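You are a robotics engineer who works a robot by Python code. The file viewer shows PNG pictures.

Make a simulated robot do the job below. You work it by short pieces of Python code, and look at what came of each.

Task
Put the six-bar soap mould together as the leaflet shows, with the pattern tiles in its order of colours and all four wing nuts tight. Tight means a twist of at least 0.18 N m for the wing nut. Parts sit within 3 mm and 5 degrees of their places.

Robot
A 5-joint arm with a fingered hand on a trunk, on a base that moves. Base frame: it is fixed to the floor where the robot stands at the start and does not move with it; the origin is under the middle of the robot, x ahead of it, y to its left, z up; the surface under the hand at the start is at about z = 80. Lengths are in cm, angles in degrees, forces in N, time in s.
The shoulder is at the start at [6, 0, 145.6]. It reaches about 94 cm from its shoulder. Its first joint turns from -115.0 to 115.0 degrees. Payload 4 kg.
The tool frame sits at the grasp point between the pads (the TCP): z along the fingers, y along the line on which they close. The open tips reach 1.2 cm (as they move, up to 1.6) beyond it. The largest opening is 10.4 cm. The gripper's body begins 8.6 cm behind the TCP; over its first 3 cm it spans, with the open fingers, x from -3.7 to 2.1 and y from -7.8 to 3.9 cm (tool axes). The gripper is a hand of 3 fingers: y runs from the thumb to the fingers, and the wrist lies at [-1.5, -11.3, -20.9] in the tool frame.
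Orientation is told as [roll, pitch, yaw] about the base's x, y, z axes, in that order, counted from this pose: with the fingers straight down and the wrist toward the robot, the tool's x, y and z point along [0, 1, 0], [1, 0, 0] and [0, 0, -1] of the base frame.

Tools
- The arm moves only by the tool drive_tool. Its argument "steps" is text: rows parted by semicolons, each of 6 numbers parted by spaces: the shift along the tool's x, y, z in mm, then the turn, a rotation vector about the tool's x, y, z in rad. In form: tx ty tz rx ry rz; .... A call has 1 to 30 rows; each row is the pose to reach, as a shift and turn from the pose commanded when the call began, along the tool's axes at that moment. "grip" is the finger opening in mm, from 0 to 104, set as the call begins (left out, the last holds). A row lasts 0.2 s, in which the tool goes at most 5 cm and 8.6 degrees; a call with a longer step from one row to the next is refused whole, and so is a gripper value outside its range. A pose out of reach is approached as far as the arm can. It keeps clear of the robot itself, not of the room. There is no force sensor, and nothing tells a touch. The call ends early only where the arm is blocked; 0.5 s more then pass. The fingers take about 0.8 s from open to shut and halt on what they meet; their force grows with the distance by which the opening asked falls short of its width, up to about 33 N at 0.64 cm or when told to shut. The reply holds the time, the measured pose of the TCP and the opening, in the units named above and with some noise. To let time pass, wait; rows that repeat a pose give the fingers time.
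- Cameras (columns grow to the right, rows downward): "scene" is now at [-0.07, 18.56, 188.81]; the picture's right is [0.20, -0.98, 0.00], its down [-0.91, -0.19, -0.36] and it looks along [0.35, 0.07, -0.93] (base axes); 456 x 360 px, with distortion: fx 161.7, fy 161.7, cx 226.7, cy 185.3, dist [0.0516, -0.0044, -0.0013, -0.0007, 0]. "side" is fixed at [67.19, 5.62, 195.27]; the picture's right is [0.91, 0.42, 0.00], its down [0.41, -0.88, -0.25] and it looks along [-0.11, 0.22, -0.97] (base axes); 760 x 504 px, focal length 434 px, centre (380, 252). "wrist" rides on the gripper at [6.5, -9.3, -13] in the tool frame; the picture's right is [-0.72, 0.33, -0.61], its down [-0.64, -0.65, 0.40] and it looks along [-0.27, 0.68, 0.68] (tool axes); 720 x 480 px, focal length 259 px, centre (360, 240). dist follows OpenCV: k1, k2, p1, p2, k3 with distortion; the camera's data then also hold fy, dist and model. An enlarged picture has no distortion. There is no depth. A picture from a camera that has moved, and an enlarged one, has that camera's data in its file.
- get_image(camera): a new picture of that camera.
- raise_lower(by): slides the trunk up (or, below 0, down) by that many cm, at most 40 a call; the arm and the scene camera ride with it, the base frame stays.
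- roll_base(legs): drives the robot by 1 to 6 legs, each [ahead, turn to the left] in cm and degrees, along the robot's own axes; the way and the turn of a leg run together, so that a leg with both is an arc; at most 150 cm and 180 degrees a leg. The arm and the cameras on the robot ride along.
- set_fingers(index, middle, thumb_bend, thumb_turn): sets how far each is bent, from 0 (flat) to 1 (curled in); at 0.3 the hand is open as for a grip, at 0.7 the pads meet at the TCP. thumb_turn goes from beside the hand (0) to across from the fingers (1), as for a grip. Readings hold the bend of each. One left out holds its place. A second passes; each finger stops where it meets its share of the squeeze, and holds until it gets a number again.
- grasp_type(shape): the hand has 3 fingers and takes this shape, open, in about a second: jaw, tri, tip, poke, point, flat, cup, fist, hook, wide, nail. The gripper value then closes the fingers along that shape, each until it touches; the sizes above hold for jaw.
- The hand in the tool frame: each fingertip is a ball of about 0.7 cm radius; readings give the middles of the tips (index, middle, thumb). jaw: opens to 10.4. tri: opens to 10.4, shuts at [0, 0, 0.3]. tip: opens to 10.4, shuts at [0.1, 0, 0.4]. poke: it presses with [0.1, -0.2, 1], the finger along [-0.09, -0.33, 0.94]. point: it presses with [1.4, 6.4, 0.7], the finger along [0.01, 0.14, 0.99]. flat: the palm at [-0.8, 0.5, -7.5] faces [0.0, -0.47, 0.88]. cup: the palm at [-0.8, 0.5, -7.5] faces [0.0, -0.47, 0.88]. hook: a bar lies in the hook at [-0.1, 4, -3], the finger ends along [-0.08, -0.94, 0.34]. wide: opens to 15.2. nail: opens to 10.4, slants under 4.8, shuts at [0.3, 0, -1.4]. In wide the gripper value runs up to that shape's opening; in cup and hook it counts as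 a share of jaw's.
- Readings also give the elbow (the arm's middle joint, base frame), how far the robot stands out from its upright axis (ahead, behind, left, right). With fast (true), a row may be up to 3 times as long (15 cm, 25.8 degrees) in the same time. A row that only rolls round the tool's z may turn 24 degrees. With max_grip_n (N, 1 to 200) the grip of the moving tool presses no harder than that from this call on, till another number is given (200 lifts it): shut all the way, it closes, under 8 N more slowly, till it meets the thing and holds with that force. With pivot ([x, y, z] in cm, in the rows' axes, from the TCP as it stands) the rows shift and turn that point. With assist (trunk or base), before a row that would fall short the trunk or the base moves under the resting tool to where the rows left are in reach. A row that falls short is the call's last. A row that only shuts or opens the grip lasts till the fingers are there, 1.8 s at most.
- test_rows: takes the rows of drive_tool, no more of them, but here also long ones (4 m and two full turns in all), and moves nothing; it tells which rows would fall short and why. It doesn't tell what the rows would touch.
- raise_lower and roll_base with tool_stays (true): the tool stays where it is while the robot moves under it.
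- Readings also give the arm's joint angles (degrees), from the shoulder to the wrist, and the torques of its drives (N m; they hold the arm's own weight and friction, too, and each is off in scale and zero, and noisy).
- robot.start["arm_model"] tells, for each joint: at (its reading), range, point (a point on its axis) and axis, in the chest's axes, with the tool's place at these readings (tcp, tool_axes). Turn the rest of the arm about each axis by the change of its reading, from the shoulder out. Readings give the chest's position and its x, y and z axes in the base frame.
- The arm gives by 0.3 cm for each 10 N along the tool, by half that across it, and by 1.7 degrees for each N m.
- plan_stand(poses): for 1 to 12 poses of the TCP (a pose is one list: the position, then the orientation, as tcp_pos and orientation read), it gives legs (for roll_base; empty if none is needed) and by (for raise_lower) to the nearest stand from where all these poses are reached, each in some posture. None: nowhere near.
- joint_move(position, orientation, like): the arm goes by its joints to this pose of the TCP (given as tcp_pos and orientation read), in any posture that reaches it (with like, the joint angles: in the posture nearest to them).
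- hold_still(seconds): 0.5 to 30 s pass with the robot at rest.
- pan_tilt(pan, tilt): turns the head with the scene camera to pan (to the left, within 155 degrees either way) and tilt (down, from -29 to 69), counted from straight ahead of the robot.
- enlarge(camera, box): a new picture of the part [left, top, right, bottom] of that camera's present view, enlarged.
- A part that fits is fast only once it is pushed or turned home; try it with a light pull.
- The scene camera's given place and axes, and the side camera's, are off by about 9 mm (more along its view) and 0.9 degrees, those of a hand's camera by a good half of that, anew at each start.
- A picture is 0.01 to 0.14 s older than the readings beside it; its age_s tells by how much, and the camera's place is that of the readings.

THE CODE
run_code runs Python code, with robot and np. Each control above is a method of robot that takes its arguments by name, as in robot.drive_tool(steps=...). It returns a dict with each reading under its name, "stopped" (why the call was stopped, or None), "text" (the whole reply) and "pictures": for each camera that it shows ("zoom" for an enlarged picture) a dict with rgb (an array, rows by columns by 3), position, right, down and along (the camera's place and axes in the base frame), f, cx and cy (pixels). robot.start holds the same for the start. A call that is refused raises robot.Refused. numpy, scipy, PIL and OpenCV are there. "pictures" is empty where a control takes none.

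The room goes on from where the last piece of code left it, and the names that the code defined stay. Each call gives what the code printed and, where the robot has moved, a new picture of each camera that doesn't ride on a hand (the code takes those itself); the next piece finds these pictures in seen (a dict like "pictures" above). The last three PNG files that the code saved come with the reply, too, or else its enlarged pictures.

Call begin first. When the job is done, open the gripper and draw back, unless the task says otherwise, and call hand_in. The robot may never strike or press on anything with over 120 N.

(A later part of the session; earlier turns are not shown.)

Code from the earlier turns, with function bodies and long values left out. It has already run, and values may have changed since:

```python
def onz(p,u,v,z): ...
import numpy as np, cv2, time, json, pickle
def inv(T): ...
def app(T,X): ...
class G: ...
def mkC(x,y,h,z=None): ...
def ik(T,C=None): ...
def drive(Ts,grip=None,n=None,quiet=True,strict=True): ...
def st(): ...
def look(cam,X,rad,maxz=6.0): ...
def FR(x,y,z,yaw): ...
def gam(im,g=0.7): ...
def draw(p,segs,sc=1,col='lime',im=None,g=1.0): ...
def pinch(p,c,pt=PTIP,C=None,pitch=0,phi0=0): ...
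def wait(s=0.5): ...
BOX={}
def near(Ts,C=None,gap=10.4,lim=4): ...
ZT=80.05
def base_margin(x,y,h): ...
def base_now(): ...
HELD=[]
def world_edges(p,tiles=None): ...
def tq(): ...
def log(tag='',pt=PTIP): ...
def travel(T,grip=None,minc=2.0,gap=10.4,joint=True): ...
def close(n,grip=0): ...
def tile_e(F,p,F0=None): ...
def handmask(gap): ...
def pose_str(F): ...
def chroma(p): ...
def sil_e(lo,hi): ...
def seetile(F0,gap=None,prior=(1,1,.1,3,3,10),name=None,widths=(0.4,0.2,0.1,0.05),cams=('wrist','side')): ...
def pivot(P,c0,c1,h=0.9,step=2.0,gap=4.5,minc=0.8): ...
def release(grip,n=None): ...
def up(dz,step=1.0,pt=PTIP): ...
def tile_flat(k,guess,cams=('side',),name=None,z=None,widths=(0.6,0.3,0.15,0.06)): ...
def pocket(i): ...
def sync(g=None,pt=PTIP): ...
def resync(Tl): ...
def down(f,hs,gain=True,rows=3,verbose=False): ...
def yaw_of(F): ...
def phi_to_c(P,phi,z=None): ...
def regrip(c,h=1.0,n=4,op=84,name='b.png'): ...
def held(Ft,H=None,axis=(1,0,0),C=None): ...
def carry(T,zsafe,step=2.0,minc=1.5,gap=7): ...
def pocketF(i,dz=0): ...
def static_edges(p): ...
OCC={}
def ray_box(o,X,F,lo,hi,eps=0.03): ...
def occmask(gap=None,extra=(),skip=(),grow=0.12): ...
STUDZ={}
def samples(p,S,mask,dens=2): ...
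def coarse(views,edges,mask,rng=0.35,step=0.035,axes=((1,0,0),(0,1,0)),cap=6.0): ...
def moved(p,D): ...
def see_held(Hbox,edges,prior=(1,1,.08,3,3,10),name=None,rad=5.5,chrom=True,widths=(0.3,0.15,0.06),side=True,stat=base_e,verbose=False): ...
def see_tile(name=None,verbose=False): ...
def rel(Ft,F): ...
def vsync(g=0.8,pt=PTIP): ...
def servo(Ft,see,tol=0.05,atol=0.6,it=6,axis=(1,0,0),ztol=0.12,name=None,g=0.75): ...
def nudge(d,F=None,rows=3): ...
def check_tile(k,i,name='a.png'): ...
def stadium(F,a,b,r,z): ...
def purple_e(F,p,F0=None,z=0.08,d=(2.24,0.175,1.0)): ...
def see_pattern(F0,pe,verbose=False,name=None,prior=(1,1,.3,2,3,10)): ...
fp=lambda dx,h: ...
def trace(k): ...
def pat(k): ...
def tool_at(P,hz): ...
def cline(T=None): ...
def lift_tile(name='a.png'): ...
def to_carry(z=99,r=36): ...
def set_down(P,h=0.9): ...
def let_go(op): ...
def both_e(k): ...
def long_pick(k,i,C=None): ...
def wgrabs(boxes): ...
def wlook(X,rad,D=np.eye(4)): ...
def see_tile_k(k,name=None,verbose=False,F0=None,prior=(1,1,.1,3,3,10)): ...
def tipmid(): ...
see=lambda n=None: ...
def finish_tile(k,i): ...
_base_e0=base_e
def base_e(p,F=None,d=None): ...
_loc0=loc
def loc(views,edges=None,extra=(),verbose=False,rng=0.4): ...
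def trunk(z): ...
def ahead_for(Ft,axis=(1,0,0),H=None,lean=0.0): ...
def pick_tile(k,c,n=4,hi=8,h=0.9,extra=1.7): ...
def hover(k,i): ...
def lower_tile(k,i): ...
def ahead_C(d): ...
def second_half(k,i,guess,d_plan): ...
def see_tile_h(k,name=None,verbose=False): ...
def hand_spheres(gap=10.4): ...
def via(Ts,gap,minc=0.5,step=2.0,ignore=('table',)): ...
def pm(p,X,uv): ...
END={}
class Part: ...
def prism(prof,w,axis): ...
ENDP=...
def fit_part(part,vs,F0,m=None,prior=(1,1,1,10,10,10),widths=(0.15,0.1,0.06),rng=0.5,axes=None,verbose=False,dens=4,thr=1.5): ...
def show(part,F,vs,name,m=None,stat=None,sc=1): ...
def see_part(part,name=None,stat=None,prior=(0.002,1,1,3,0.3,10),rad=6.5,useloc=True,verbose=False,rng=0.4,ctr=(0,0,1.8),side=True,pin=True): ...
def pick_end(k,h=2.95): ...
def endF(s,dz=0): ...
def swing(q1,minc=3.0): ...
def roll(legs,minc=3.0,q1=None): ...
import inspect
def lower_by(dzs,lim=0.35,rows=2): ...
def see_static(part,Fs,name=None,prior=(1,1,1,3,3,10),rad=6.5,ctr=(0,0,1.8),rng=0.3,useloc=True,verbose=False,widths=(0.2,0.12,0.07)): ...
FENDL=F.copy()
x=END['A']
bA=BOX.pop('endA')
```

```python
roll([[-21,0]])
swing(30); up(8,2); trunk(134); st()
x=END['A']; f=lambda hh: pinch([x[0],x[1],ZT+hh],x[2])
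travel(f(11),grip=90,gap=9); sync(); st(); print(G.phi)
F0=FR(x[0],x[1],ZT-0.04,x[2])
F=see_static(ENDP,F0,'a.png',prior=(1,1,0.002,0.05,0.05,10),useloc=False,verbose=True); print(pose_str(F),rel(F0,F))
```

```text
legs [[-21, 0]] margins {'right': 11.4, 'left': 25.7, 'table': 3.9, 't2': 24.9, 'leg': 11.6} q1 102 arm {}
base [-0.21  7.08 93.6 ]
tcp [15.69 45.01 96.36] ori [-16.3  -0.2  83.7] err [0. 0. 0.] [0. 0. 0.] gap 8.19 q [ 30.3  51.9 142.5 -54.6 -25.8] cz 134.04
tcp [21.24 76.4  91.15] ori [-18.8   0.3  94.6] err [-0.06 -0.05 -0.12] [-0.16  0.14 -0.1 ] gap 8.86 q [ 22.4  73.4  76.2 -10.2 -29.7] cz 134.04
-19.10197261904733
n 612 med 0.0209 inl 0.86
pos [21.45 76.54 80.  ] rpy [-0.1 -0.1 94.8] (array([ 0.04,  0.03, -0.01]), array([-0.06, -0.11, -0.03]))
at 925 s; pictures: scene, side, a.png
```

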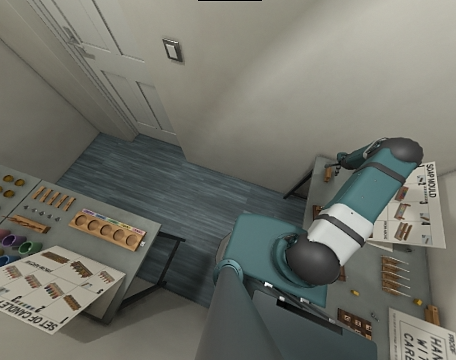

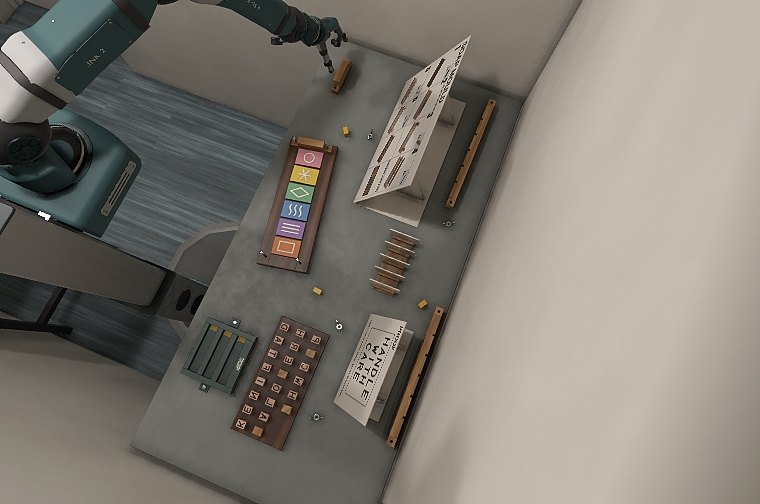

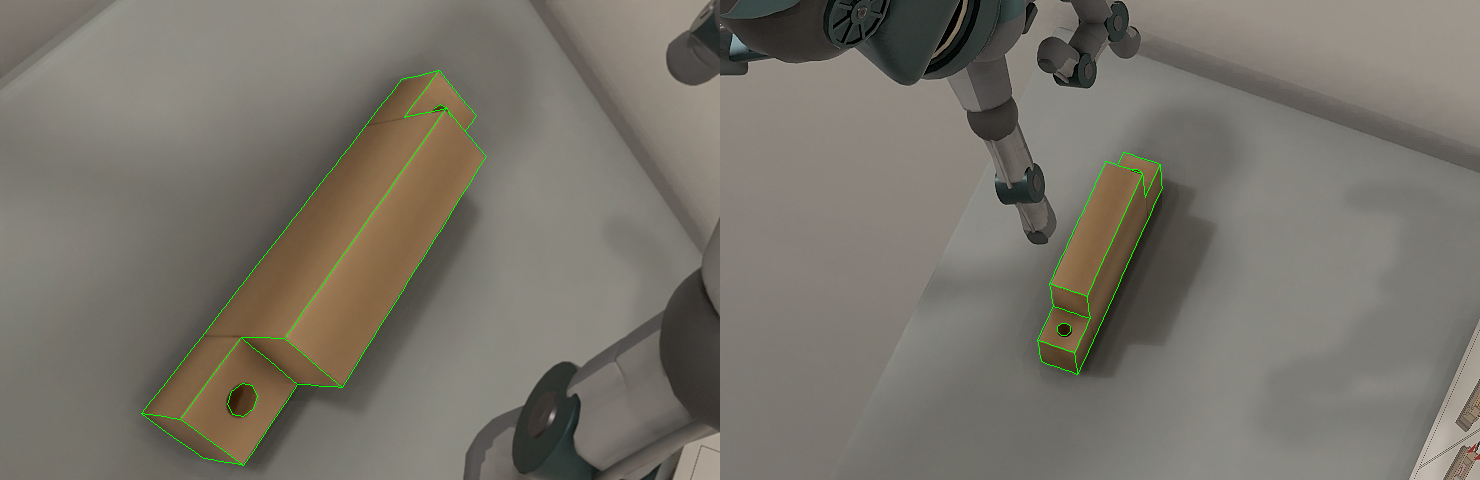

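```python
x=(F[0,3],F[1,3],94.8); F0=F.copy(); BOX.pop('endA',None)
down(f,[8,6,4.8,3.8]); down(f,[3.2,2.82],gain=False); log('at')
print(G.r['fingertips'],tq()); wait(0.5); print(G.r['fingertips'],tq())
G.H=inv(G.T)@F0; F=see_part(ENDP,'a.png',useloc=False,prior=(1,1,0.002,0.05,0.05,10),side=False); print('pre',pose_str(G.H))
print('tips in block frame',np.round(app(inv(G.H),np.array(G.r['fingertips'])),2))
```

```text
at pt [21.44 76.67 82.88] err [-0.    0.12  0.01] [-0.21  0.17 -0.1 ] gap 8.86 tq [ -1.65 -16.94  -4.54  -0.47   0.07] tips [ 0.07  5.16  0.38 -0.91 -0.38 -4.76 -0.02 -5.28  0.3 ]
[[0.07, 5.16, 0.38], [-0.91, -0.38, -4.76], [-0.02, -5.28, 0.3]] [ -1.65 -16.94  -4.54  -0.47   0.07]
[[0.07, 5.16, 0.38], [-0.91, -0.38, -4.76], [-0.02, -5.28, 0.3]] [ -1.45 -16.98  -4.41  -0.43   0.07]
pre pos [ 0.83 -0.12  3.14] rpy [-161.2    0.3   89.9]
tips in block frame [[ 5.3   0.15  2.83]
 [-0.21  0.9   8.04]
 [-5.14  0.13  2.99]]
at 930 s; pictures: scene, side, a.png
```

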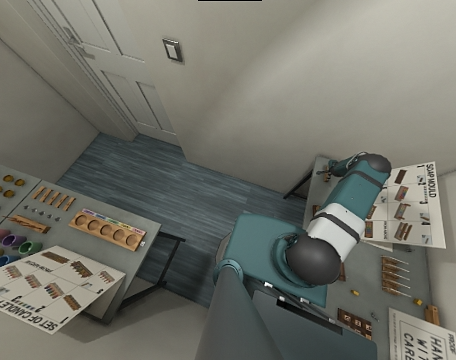

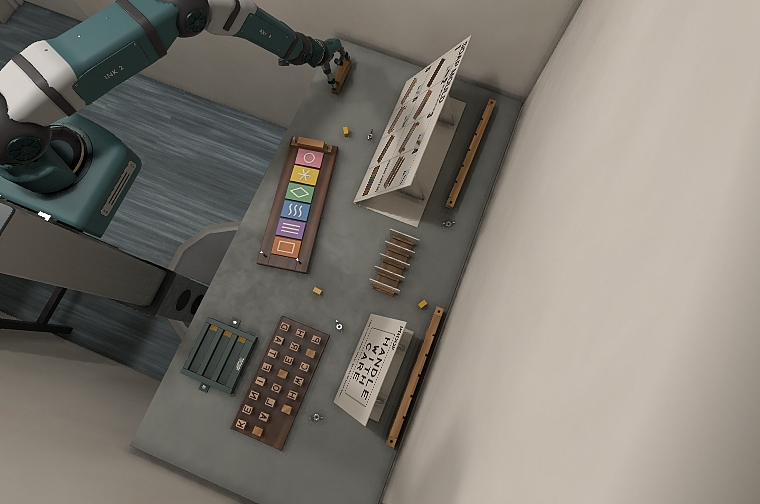

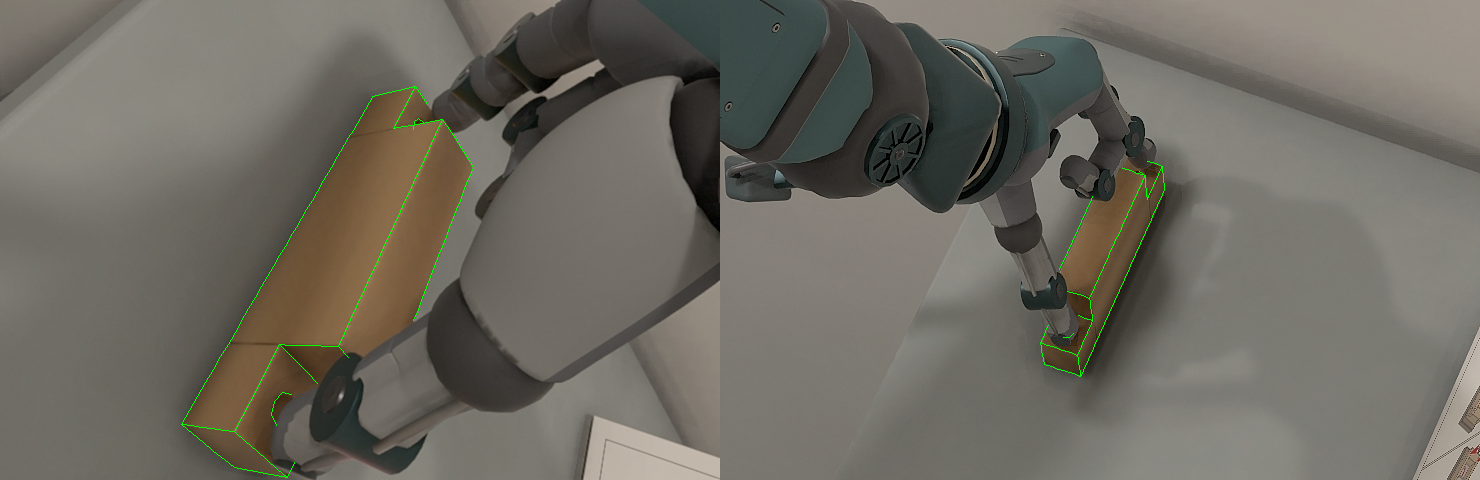

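```python
nudge([-0.05,-0.13,-0.06],F=F0)
F=see_part(ENDP,useloc=False,prior=(1,1,0.002,0.05,0.05,10),side=False)
print('tips in block frame',np.round(app(inv(G.H),np.array(G.r['fingertips'])),2))
close(4); log('closed')
if 6.7<G.r['finger_gap']<7.4:
    G.H[1,3]=tipmid()+(G.H[1,3]-app(G.H,[0,0,2.85])[1])
    up(1.5,0.5)
    F=see_part(ENDP,'a.png',useloc=False,verbose=True); print(pose_str(F),'H',pose_str(G.H),G.los)
    print('tips in block frame',np.round(app(inv(G.H),np.array(G.r['fingertips'])),2))
```

```text
tips in block frame [[ 5.27 -0.    2.76]
 [-0.25  0.74  7.96]
 [-5.17 -0.05  2.91]]
closed pt [21.53 76.57 82.77] err [-0.05  0.06 -0.04] [ 0.   -0.02  0.01] gap 6.78 tq [ -1.26 -17.05  -4.28  -0.55   0.05] tips [-0.06  4.11  0.41 -0.83 -0.3  -5.49  0.   -4.39  0.31]
n 249 med 0.006 inl 0.98
n 226 med 0.0224 inl 0.63
pos [21.56 76.55 81.66] rpy [ 0.6  0.  94.3] H pos [ 1.03 -0.21  2.88] rpy [-160.2   -0.2   90.3] -0.15978212410805015
tips in block frame [[ 4.32 -0.16  2.71]
 [-0.11  1.09  8.51]
 [-4.18 -0.12  2.76]]
at 934 s; pictures: scene, side, a.png
```

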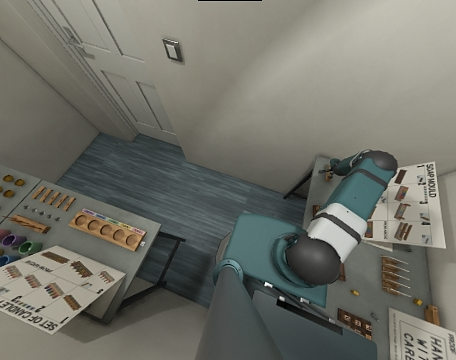

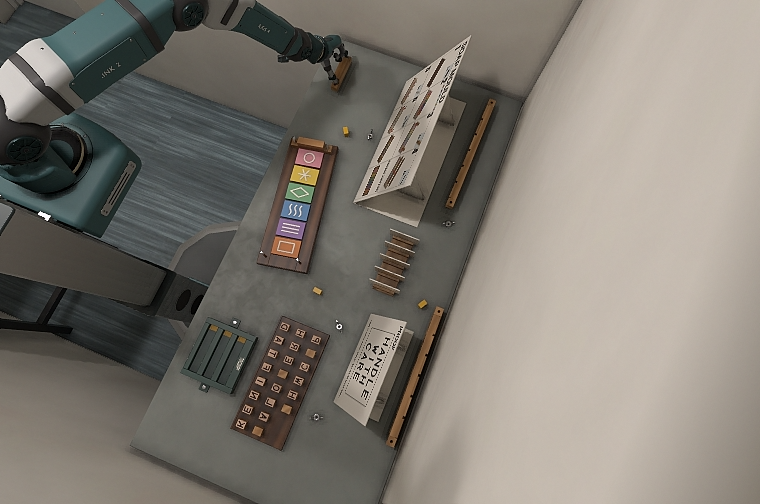

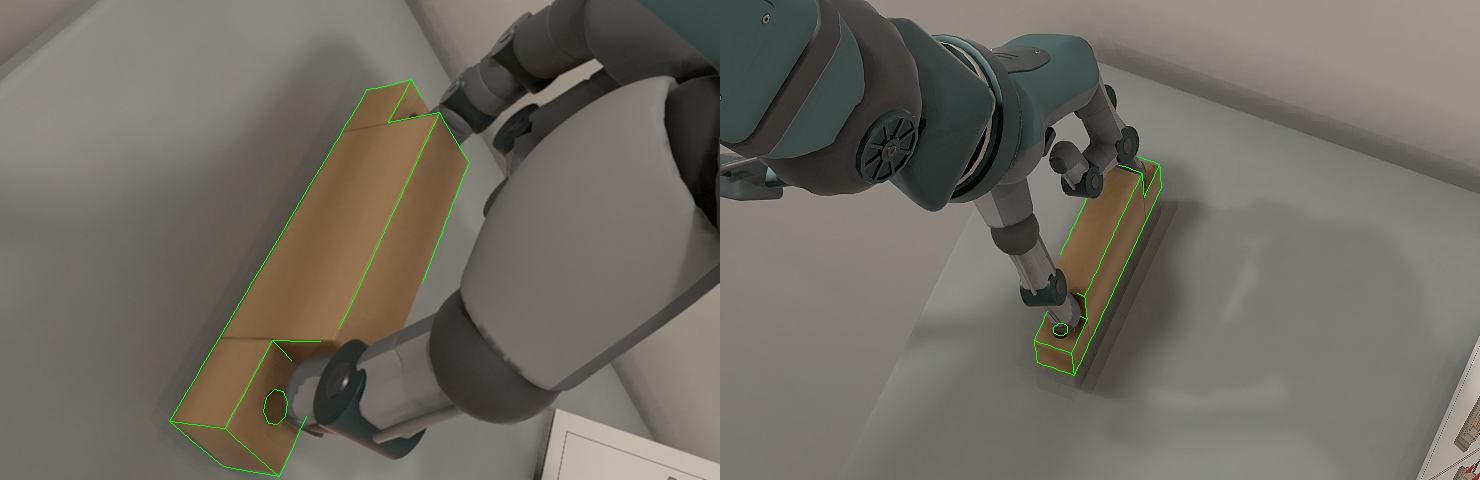

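```python
up(12,1.5)
import dis,types
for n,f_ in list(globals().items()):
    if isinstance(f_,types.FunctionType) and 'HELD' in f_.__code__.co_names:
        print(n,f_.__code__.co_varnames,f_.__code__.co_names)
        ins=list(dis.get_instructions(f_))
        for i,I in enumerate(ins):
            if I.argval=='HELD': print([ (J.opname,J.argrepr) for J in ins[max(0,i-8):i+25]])
G.H[:3,3]+=0
print(ahead_for(endF(-1,6)),base_now()); st()
```

```text
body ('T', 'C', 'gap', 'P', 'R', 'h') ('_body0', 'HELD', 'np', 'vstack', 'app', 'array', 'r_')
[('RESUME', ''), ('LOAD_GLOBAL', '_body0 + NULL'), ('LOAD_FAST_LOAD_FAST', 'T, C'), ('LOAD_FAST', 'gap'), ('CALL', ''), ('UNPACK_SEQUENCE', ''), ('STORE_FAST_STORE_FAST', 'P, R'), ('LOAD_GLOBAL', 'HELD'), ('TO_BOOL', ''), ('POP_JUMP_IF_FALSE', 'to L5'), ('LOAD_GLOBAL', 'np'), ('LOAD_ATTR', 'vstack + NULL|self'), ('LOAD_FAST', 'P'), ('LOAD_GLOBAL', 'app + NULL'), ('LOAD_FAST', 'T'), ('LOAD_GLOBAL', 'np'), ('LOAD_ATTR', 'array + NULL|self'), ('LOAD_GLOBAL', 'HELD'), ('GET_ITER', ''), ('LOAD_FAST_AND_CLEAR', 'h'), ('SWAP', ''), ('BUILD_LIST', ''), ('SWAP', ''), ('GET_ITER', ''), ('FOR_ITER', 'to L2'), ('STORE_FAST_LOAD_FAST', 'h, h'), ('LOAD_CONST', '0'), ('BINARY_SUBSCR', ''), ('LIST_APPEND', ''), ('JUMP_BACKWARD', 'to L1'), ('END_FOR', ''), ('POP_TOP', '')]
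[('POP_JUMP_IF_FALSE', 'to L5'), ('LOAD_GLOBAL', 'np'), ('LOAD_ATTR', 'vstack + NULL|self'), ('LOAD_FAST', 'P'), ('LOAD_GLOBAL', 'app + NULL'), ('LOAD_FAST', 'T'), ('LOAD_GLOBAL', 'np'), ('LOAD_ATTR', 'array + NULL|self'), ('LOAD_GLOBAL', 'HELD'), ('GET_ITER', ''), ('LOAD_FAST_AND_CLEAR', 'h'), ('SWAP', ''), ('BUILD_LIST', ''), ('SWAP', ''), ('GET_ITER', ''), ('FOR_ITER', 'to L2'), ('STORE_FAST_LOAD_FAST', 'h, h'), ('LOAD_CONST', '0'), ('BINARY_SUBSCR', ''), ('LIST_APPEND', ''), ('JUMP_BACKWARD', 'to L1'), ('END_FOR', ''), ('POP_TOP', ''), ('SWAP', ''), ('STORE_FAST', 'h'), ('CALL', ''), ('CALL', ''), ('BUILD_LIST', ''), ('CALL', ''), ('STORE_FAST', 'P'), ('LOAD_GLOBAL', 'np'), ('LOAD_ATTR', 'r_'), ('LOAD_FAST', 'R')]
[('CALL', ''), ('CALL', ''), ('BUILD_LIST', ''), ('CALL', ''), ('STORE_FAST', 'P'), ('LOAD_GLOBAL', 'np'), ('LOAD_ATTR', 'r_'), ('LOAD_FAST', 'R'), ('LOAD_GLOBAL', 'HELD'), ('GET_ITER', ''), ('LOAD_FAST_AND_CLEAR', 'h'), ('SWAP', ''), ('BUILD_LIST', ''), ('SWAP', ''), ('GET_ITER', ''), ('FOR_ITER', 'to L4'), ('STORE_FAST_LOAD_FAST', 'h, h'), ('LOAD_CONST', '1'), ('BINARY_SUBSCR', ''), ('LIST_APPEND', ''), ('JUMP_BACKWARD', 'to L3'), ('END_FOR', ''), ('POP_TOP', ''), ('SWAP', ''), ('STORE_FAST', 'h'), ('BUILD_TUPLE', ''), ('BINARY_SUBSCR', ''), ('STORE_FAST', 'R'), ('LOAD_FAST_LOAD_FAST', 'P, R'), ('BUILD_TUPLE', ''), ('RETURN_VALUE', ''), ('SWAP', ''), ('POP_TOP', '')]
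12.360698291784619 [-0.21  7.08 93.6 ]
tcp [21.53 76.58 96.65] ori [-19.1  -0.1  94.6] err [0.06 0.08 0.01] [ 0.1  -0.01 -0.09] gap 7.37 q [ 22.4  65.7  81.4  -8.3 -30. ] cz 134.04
at 936 s; pictures: scene, side
```

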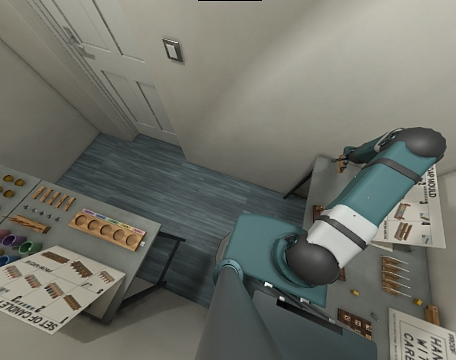

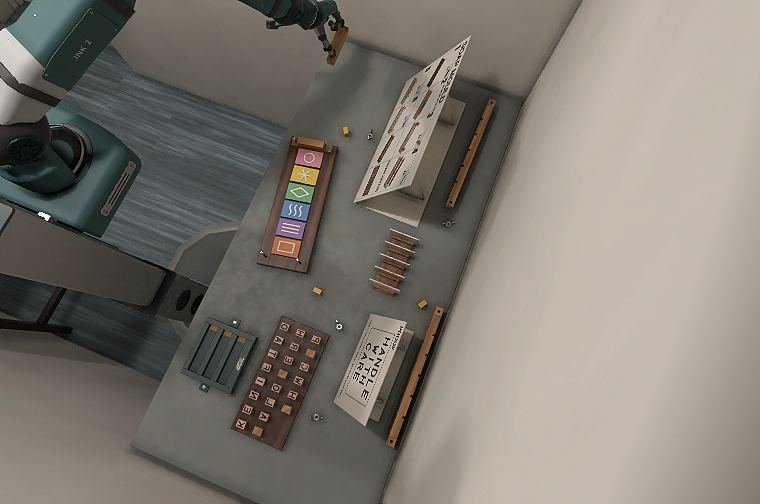

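```python
print(G.r['fingertips'])
HELD[:]=[(app(G.H,[a,0,z]),1.0) for a in np.linspace(-5,5,7) for z in (1,)]
to_carry(z=97,r=40); trunk(144); st()
swing(100); print(G.r['fingertips'])
d=ahead_for(endF(-1,6)); print(d); roll([[d,0]]); print(ahead_for(endF(-1,6)))
T=held(endF(-1,7.5)); print(G.lean,np.round(ik(T)),near([T],gap=7.2))
```

```text
[[0.04, 4.06, 0.42], [-0.83, -0.3, -5.49], [-0.08, -4.43, 0.25]]
tcp [ 12.36  50.6  107.38] ori [-19.3  -0.2  95.1] err [0. 0. 0.] [-0.  0. -0.] gap 7.03 q [ 22.1  49.1 138.3 -48.7 -30.1] cz 143.84
[[0.04, 4.06, 0.42], [-0.83, -0.3, -5.49], [-0.01, -4.46, 0.22]]
12.542756507404064
legs [[12.5, 0.0]] margins {'right': 11.5, 'left': 34.1, 'table': 3.9, 't2': 24.8, 'leg': 11.7} q1 100 arm {}
base [-0.87 18.64 93.6 ]
0.3597248898501803
0.4460520955883793 [103.  79. 126. -66. -30.] {'studNR': 2.2, 'studFR': 2.2}
at 948 s; pictures: scene, side
```

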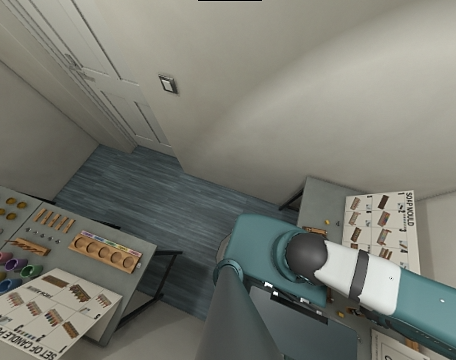

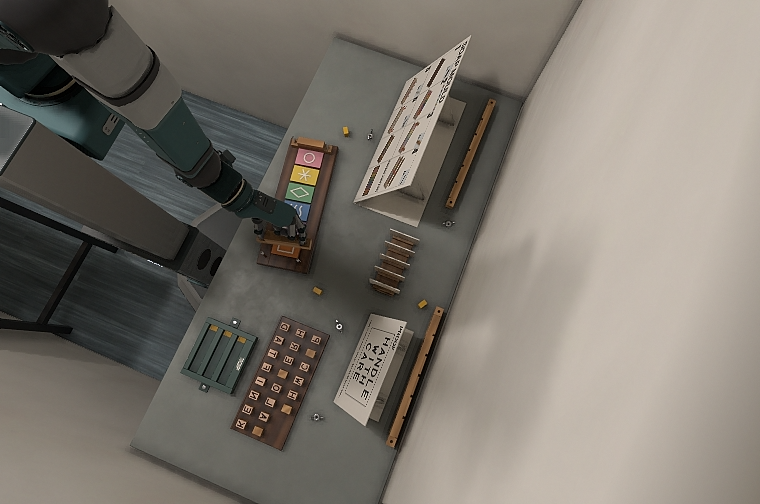

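```python
via([held(endF(-1,12)),held(endF(-1,7))],gap=7.2); sync()
F=see_part(ENDP,'a.png',verbose=True); print(rel(endF(-1),F),pose_str(G.H),G.los, ahead_for(endF(-1,6)))
```

```text
via {'studNR': 1.7, 'studFR': 1.7}
n 575 med 0.0122 inl 0.95
n 220 med 0.0096 inl 0.85
n 190 med 0.0267 inl 0.82
(array([ 0.13, -0.23,  6.67]), array([-1.79,  0.84, -0.29])) pos [ 0.95 -0.15  3.06] rpy [-162.1   -1.3   90.2] 0.10551817292946108 -1.551981237388459
at 950 s; pictures: scene, side, a.png
```

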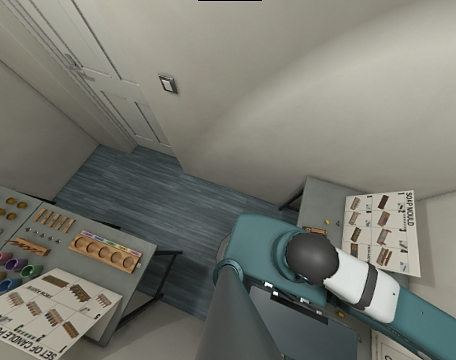

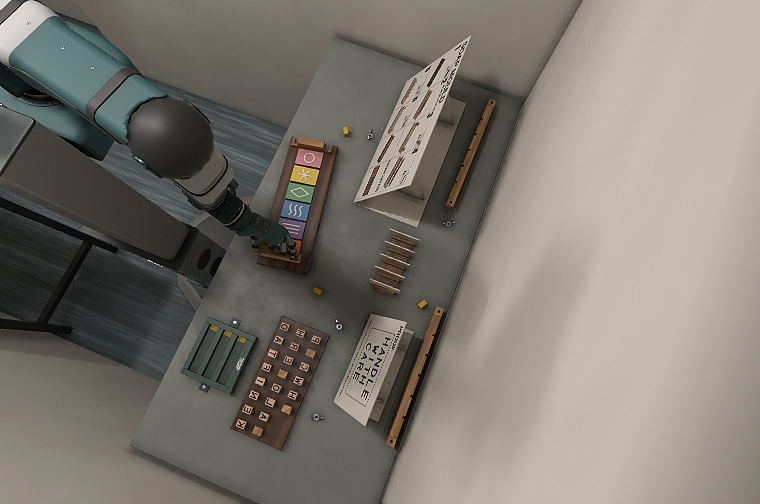

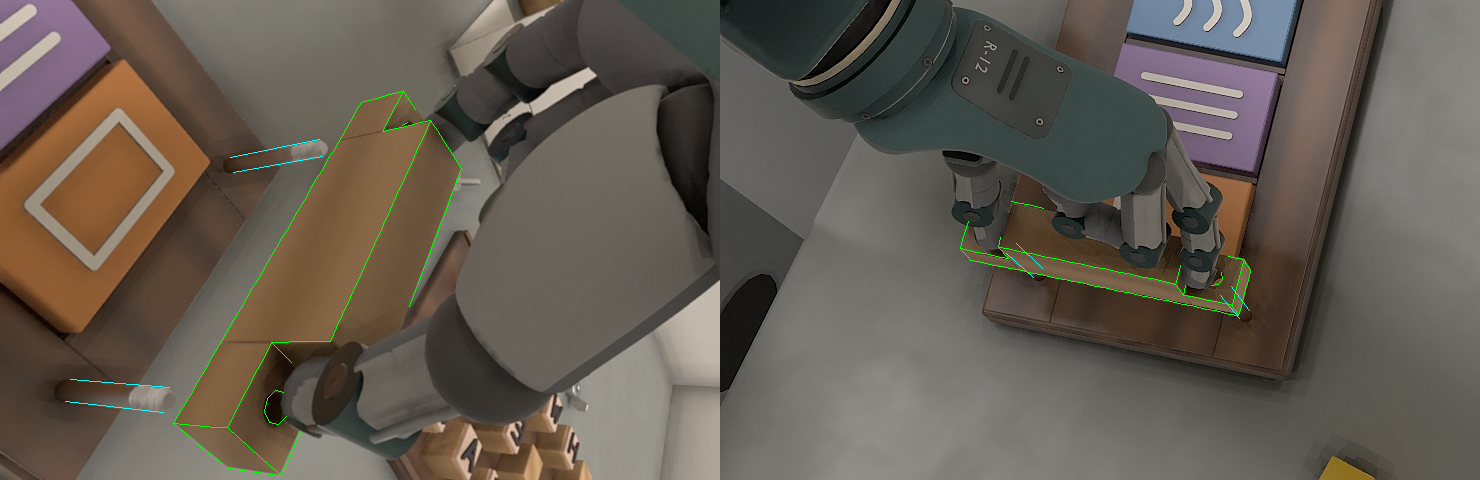

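```python
up(1.5); roll([[-1.8,0]]); 
via([held(endF(-1,6.5))],gap=7.2); sync()
see=lambda n=None: see_part(ENDP,n)
F=see(); print(rel(endF(-1),F),pose_str(G.H),G.los, ahead_for(endF(-1,6)))
ok=servo(endF(-1,5.4),see,name='a.png',it=5); print(ok,G.lean,G.los,pose_str(G.H))
```

```text
legs [[-1.8, 0.0]] margins {'right': 21.3, 'left': 35.0, 'table': 3.9, 't2': 25.5, 'leg': 20.7} q1 103 arm {'studNR': 3.0, 'studFR': 3.0, 'tiles': 7.4}
base [-1.3  17.23 93.9 ]
via {'studNR': 1.2, 'studFR': 1.4}
(array([-0.23,  0.01,  6.52]), array([ 0.29, -0.2 ,  0.02])) pos [ 0.96 -0.14  3.05] rpy [-161.8   -1.    90.2] 0.017339358570097465 0.6529699364940273
  off [-0.23  0.01  1.12] [ 0.35 -0.27  0.1 ]
  off [0.09 0.05 0.13] [ 0.8  -0.23  0.06]
  off [-0.02  0.02 -0.05] [ 0.91 -0.12 -0.22]
True 1.1144283337109837 -0.006167697603676894 pos [ 0.97 -0.15  3.06] rpy [-161.7   -0.7   90. ]
at 957 s; pictures: scene, side, a.png
```

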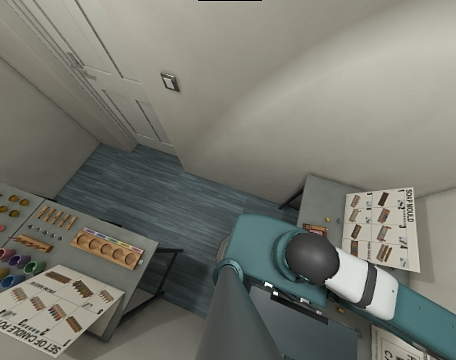

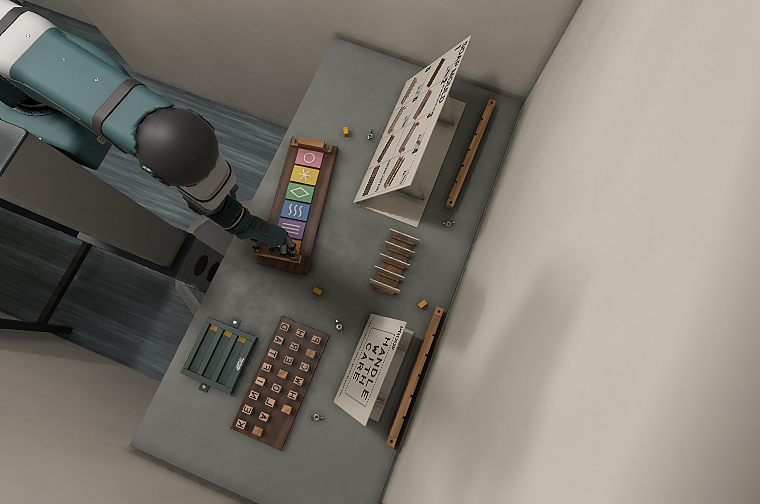

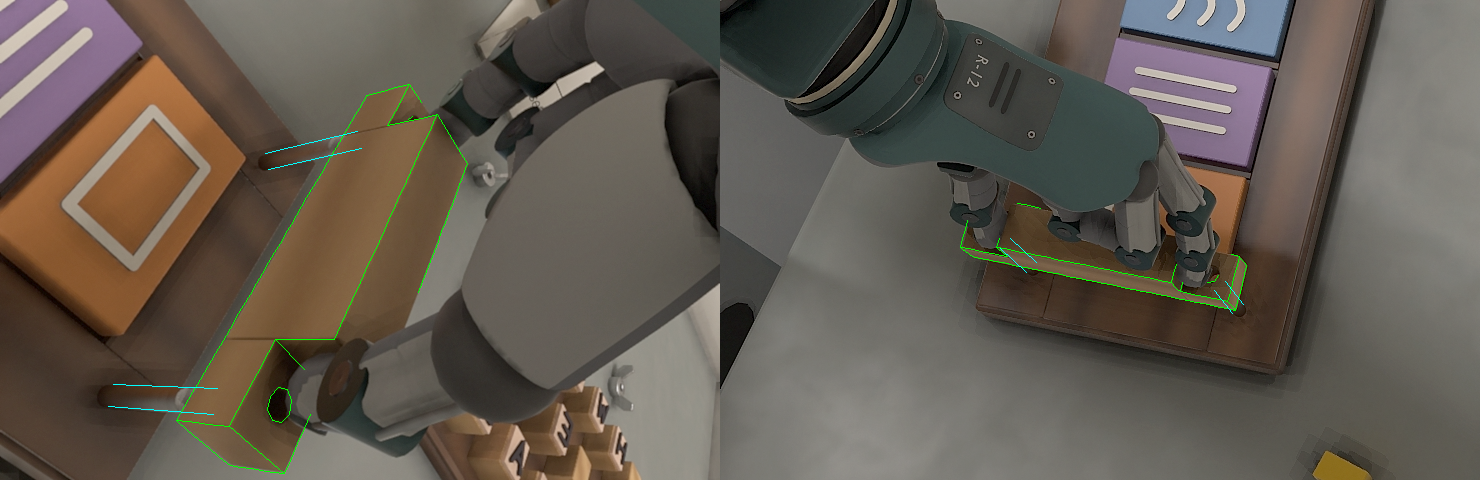

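```python
ok=lower_by([0.25,0.2,0.2,0.2,0.2])
F=see_part(ENDP,'a.png'); p,a=rel(endF(-1),F); print(p,a,pose_str(G.H))
if ok and p[2]<4.5 and abs(a[0])<3 and abs(a[1])<1.5:
    ok=lower_by([0.3,0.3,0.3,0.2])
    F=see_part(ENDP,'a.png'); print(rel(endF(-1),F),pose_str(G.H))
```

```text
dz 0.25 z 90.38 cmd 90.41 tq [-0.1   0.24 -0.04  0.05 -0.03] gap 7.02
 dz 0.2 z 90.23 cmd 90.21 tq [-0.01  0.05 -0.32  0.   -0.09] gap 7.02
 dz 0.2 z 90.04 cmd 90.01 tq [-0.16 -0.18 -0.51  0.02 -0.1 ] gap 7.02
 dz 0.2 z 89.85 cmd 89.81 tq [-0.45  0.64 -0.42 -0.02 -0.11] gap 7.02
 dz 0.2 z 89.5 cmd 89.61 tq [ 0.02  0.2  -0.52 -0.02 -0.06] gap 7.02
[-0.04 -0.05  4.32] [ 1.11 -0.   -0.14] pos [ 0.99 -0.16  3.03] rpy [-161.7   -0.8   90. ]
 dz 0.3 z 89.1 cmd 89.31 tq [-0.48 -0.21  0.42  0.05  0.02] gap 7.02
 dz 0.3 z 88.85 cmd 89.01 tq [-0.07 -0.2   0.34  0.   -0.07] gap 7.02
 dz 0.3 z 88.74 cmd 88.71 tq [ 0.21 -0.45 -0.2  -0.01  0.05] gap 7.0
 dz 0.2 z 88.5 cmd 88.51 tq [ 0.1  -0.5   0.01  0.02 -0.03] gap 7.0
(array([-0.05, -0.05,  3.2 ]), array([ 1.37,  0.11, -0.17])) pos [ 1.   -0.18  3.02] rpy [-161.4   -0.9   90. ]
at 963 s; pictures: scene, side, a.png
```

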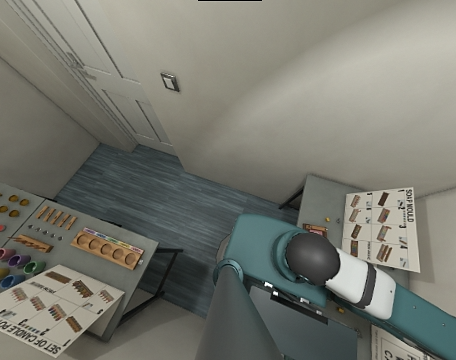

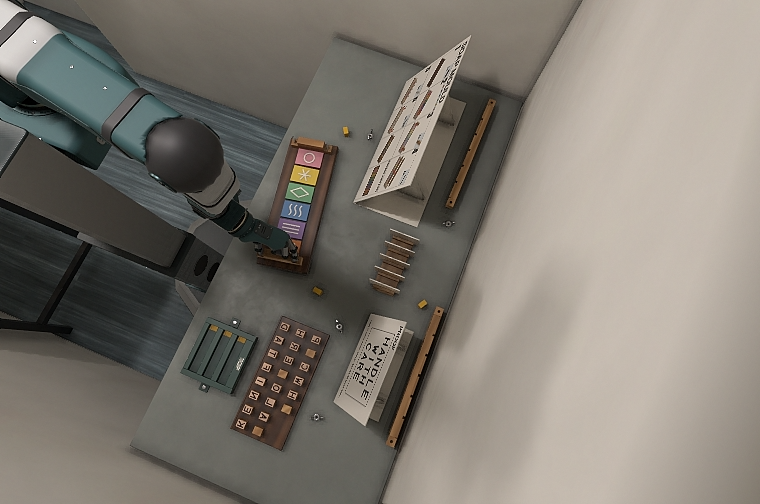

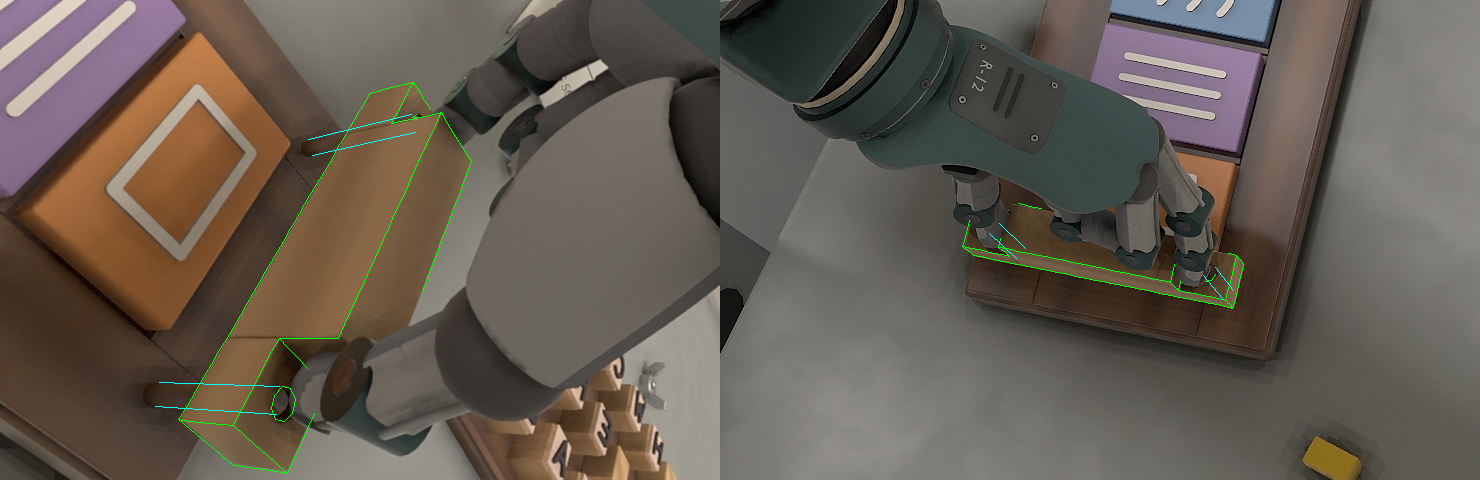

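```python
drive([G.Tc]*2,n=1.5); release(84); HELD[:]=[]
print(G.r['fingertips'],tq())
up(2.5)
F=see_static(ENDP,endF(-1),'a.png',verbose=True); print(rel(endF(-1),F))
```

```text
[[0.0, 4.87, 0.39], [-0.9, -0.36, -4.71], [0.0, -5.01, 0.2]] [ -1.21 -11.4    0.32  -0.44   0.09]
n 519 med 0.0094 inl 0.95
n 491 med 0.0122 inl 0.88
(array([-0.05, -0.03,  0.05]), array([-0.12, -0.03, -0.15]))
at 967 s; pictures: scene, side, a.png
```

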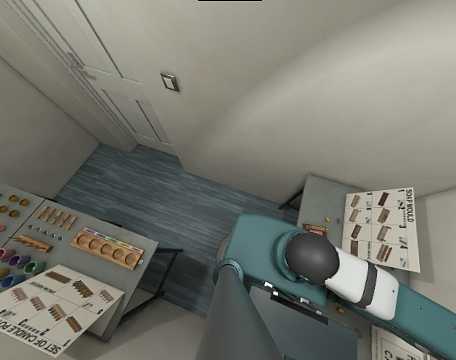

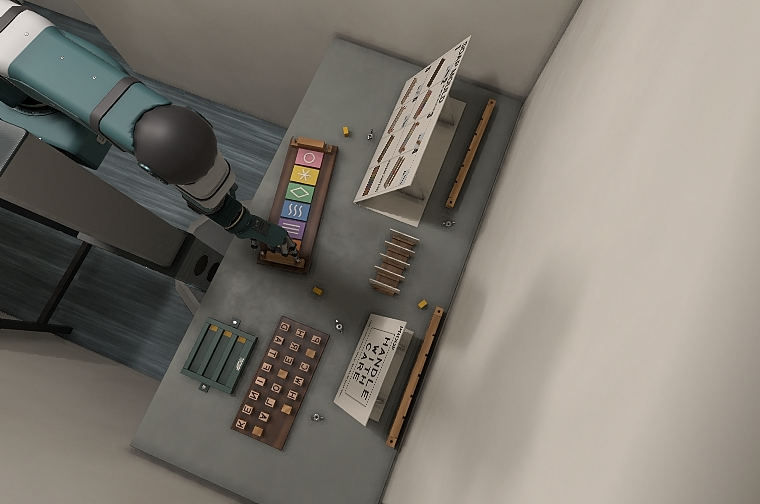

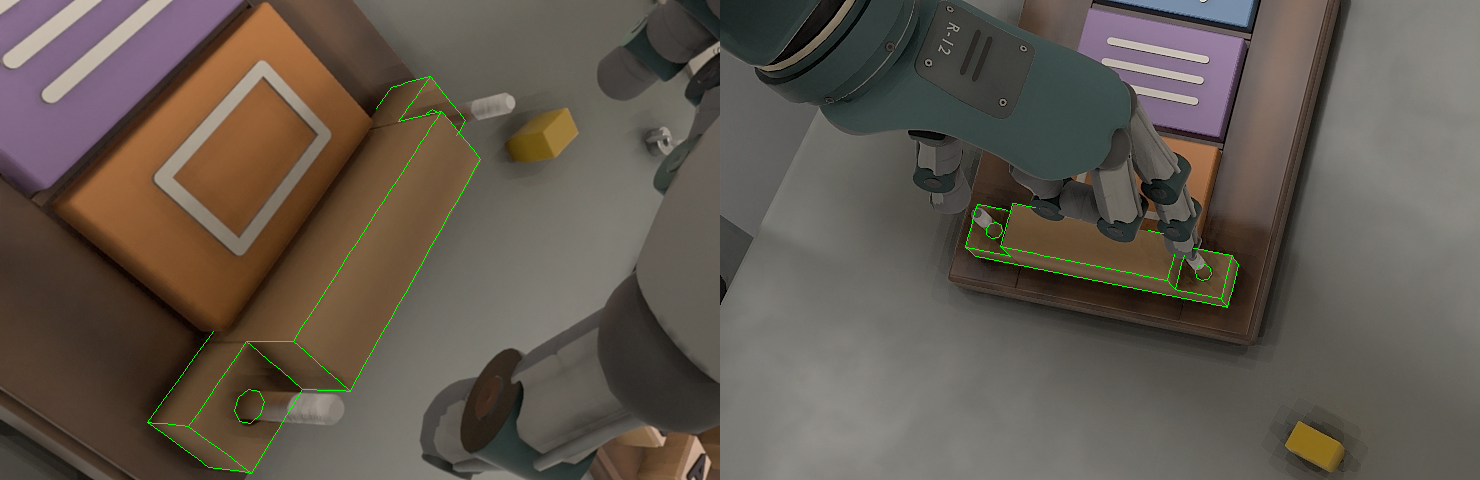

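```python
FENDR=F.copy()
for i,b in enumerate(ENDP.occ(FENDR)): OCC['endR%d'%i]=b
BOX['endR']=(FENDR,[-5.8,-1,0],[5.8,1,3.6]); STUDZ['NR']=2.1; STUDZ['FR']=2.1
up(6,2)
from PIL import Image
barv={}
for k,(cx,cy,yaw) in {'L':(66.6,69.3,92.5),'R':(77.2,7,93.7)}.items():
    F0=FR(cx,cy,ZT,yaw); barv[k]=[look('side',app(F0,[s,0,2]),7) for s in (-12,0,12)]
ims=[np.hstack([gam(p['rgb'])[:, 100:620] for p in barv[k]]) for k in 'LR']
Image.fromarray(np.vstack(ims).astype(np.uint8)).save('a.png'); print(barv['L'][0]['rgb'].shape)
```

```text
(504, 760, 3)
at 969 s; pictures: scene, side, a.png
```

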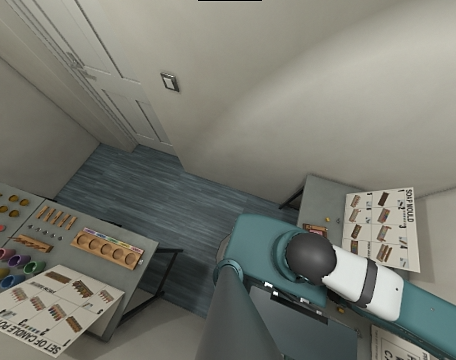

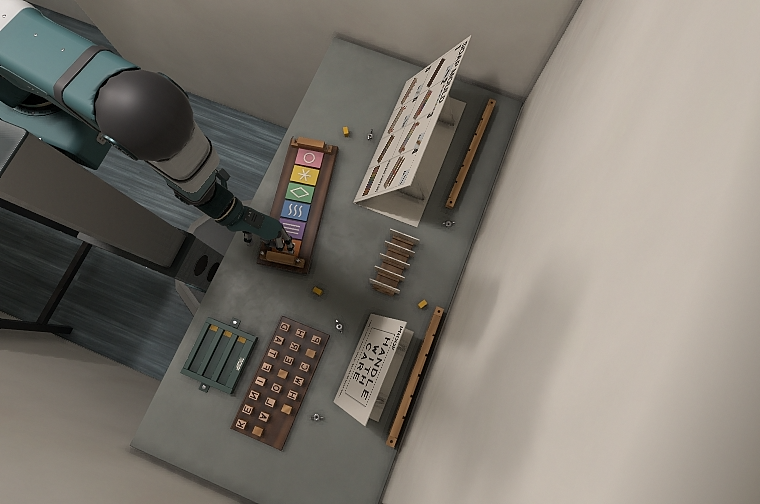

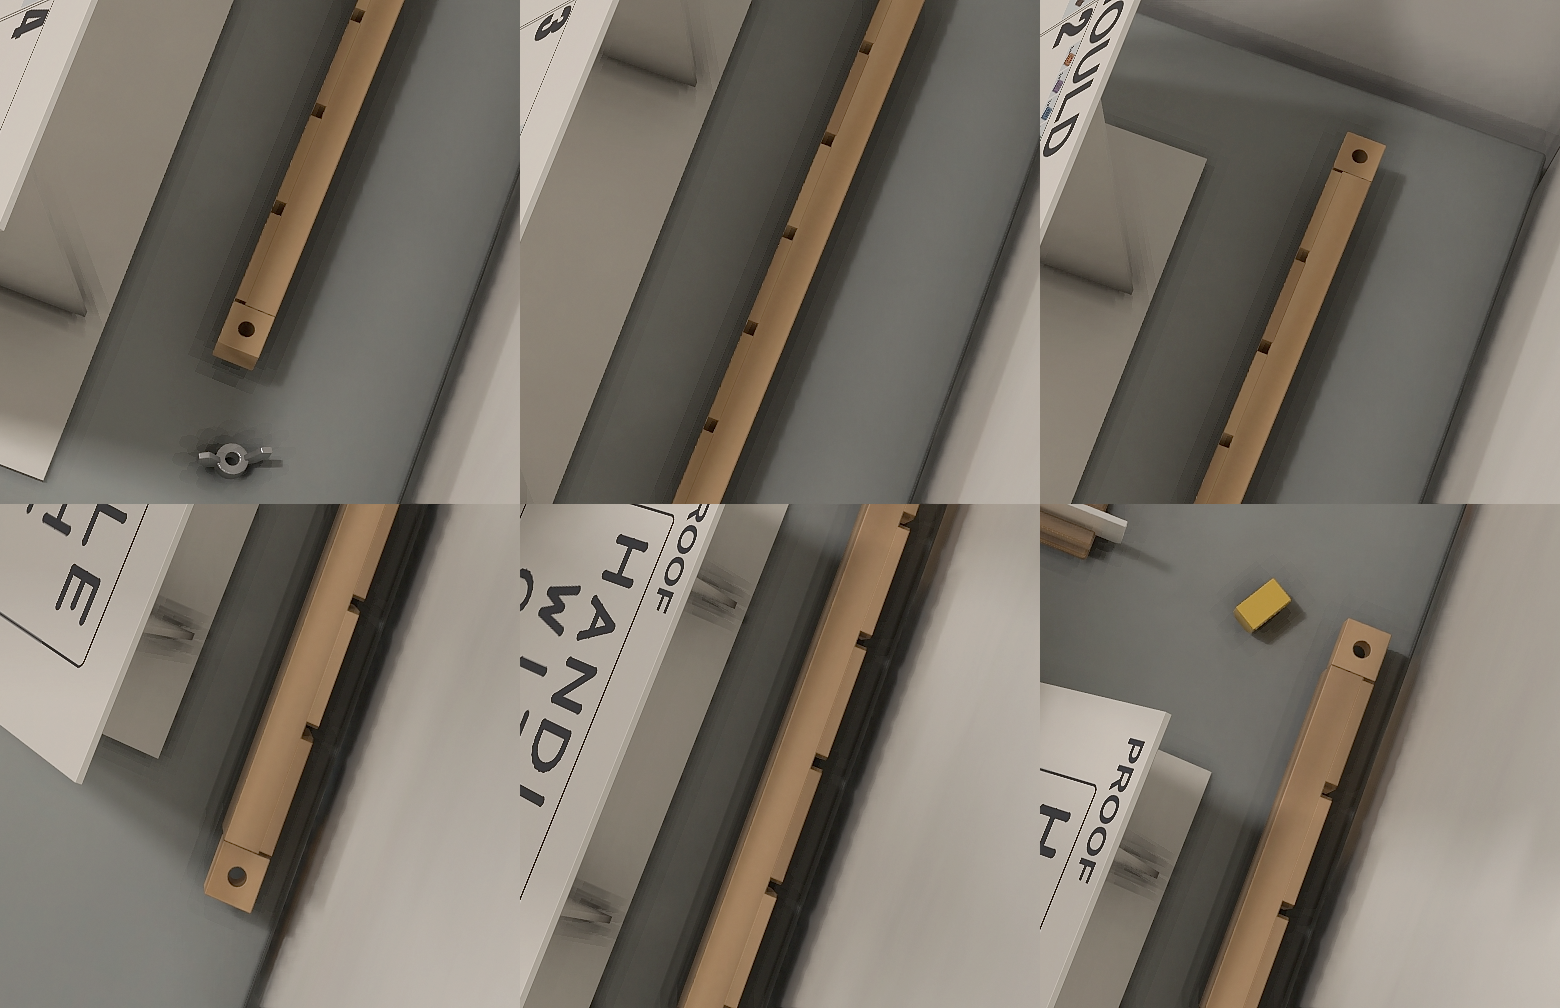

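```python
def bar_edges(s,w=0.99,L=17.78,Li=15.72,H=3.58,h=1.79,hy=16.74,hr=0.37,gw=0.3,gd=0.5,pit=5.296,gz=0.0):
    E=[]; A=lambda a,b: E.append((a,b))
    gy=[i*pit for i in (-2,-1,0,1,2)]
    # top outline
    A([-s*w,-L,H],[-s*w,L,H])
    ys=[-L]+[v for g in gy for v in (g-gw,g+gw)]+[L]
    for i in range(0,len(ys),2): A([s*w,ys[i],H],[s*w,ys[i+1],H])
    ys[0]=-Li; ys[-1]=Li
    for i in range(0,len(ys),2): A([s*w,ys[i],0],[s*w,ys[i+1],0])
    A([-s*w,-Li,0],[-s*w,Li,0])
    for g in gy:
        for e in (-1,1):
            A([s*w,g+e*gw,H],[s*(w-gd),g+e*gw,H]); A([s*w,g+e*gw,H],[s*w,g+e*gw,gz])
        A([s*(w-gd),g-gw,H],[s*(w-gd),g+gw,H])
    for e in (-1,1):
        A([-w,e*L,H],[w,e*L,H]); A([-w,e*L,h],[w,e*L,h]); A([-w,e*Li,0],[w,e*Li,0])
        for t in (-1,1):
            A([t*w,e*L,H],[t*w,e*L,h]); A([t*w,e*L,h],[t*w,e*Li,h]); A([t*w,e*Li,h],[t*w,e*Li,0])
        an=np.linspace(0,2*np.pi,11)
        for a,b in zip(an[:-1],an[1:]): A([hr*np.cos(a),e*hy+hr*np.sin(a),H],[hr*np.cos(b),e*hy+hr*np.sin(b),H])
    return np.array(E,float)
def mkbar(s,**k):
    w=k.get('w',0.99); L=k.get('L',17.78); Li=k.get('Li',15.72); H=k.get('H',3.58); h=k.get('h',1.79)
    return Part(list(bar_edges(s,**k)),[([-w,-L,h],[w,L,H]),([-w,-Li,0],[w,Li,h])])
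BARS={'L':-1,'R':1}; BARF={}
for k,(cx,cy,yaw) in {'L':(66.6,69.3,2.5),'R':(77.2,7,3.7)}.items():
    P=mkbar(BARS[k]); vs=barv[k]
    # holes by hand first
    uv={'L':((246+100,329),(1360-1040+100,156)),'R':((237+100,877-504),(1362-1040+100,649-504))}[k]
    a=onz(vs[0],*uv[0],ZT+3.55); b=onz(vs[2],*uv[1],ZT+3.55); c=(a+b)/2; yw=np.degrees(np.arctan2(b[1]-a[1],b[0]-a[0]))-90
    print(k,a,b,np.linalg.norm(a-b),c,yw)
    F=fit_part(P,vs,FR(c[0],c[1],ZT-0.03,yw),None,prior=(1,1,0.002,0.02,0.02,10),rng=0.2,verbose=True); BARF[k]=F; print(pose_str(F))
ims=[]
for k in 'LR':
    P=mkbar(BARS[k]); ims.append(np.hstack([np.array(draw(p,P.vis(BARF[k],p)))[:,100:620] for p in barv[k]]))
Image.fromarray(np.vstack(ims).astype(np.uint8)).save('a.png')
```

```text
L [67.19 52.48 83.6 ] [65.89 85.98 83.6 ] 33.51765190145796 [66.54 69.23 83.6 ] 2.22188481576012
n 1653 med 0.0105 inl 0.98
pos [66.55 69.21 80.02] rpy [ 0.  -0.   2.3]
R [78.19 -9.71 83.6 ] [76.12 23.72 83.6 ] 33.49077707853 [77.15  7.01 83.6 ] 3.546178509723788
n 1056 med 0.0083 inl 0.97
pos [77.16  7.01 80.02] rpy [-0.  -0.1  3.5]
at 969 s; pictures: a.png
```

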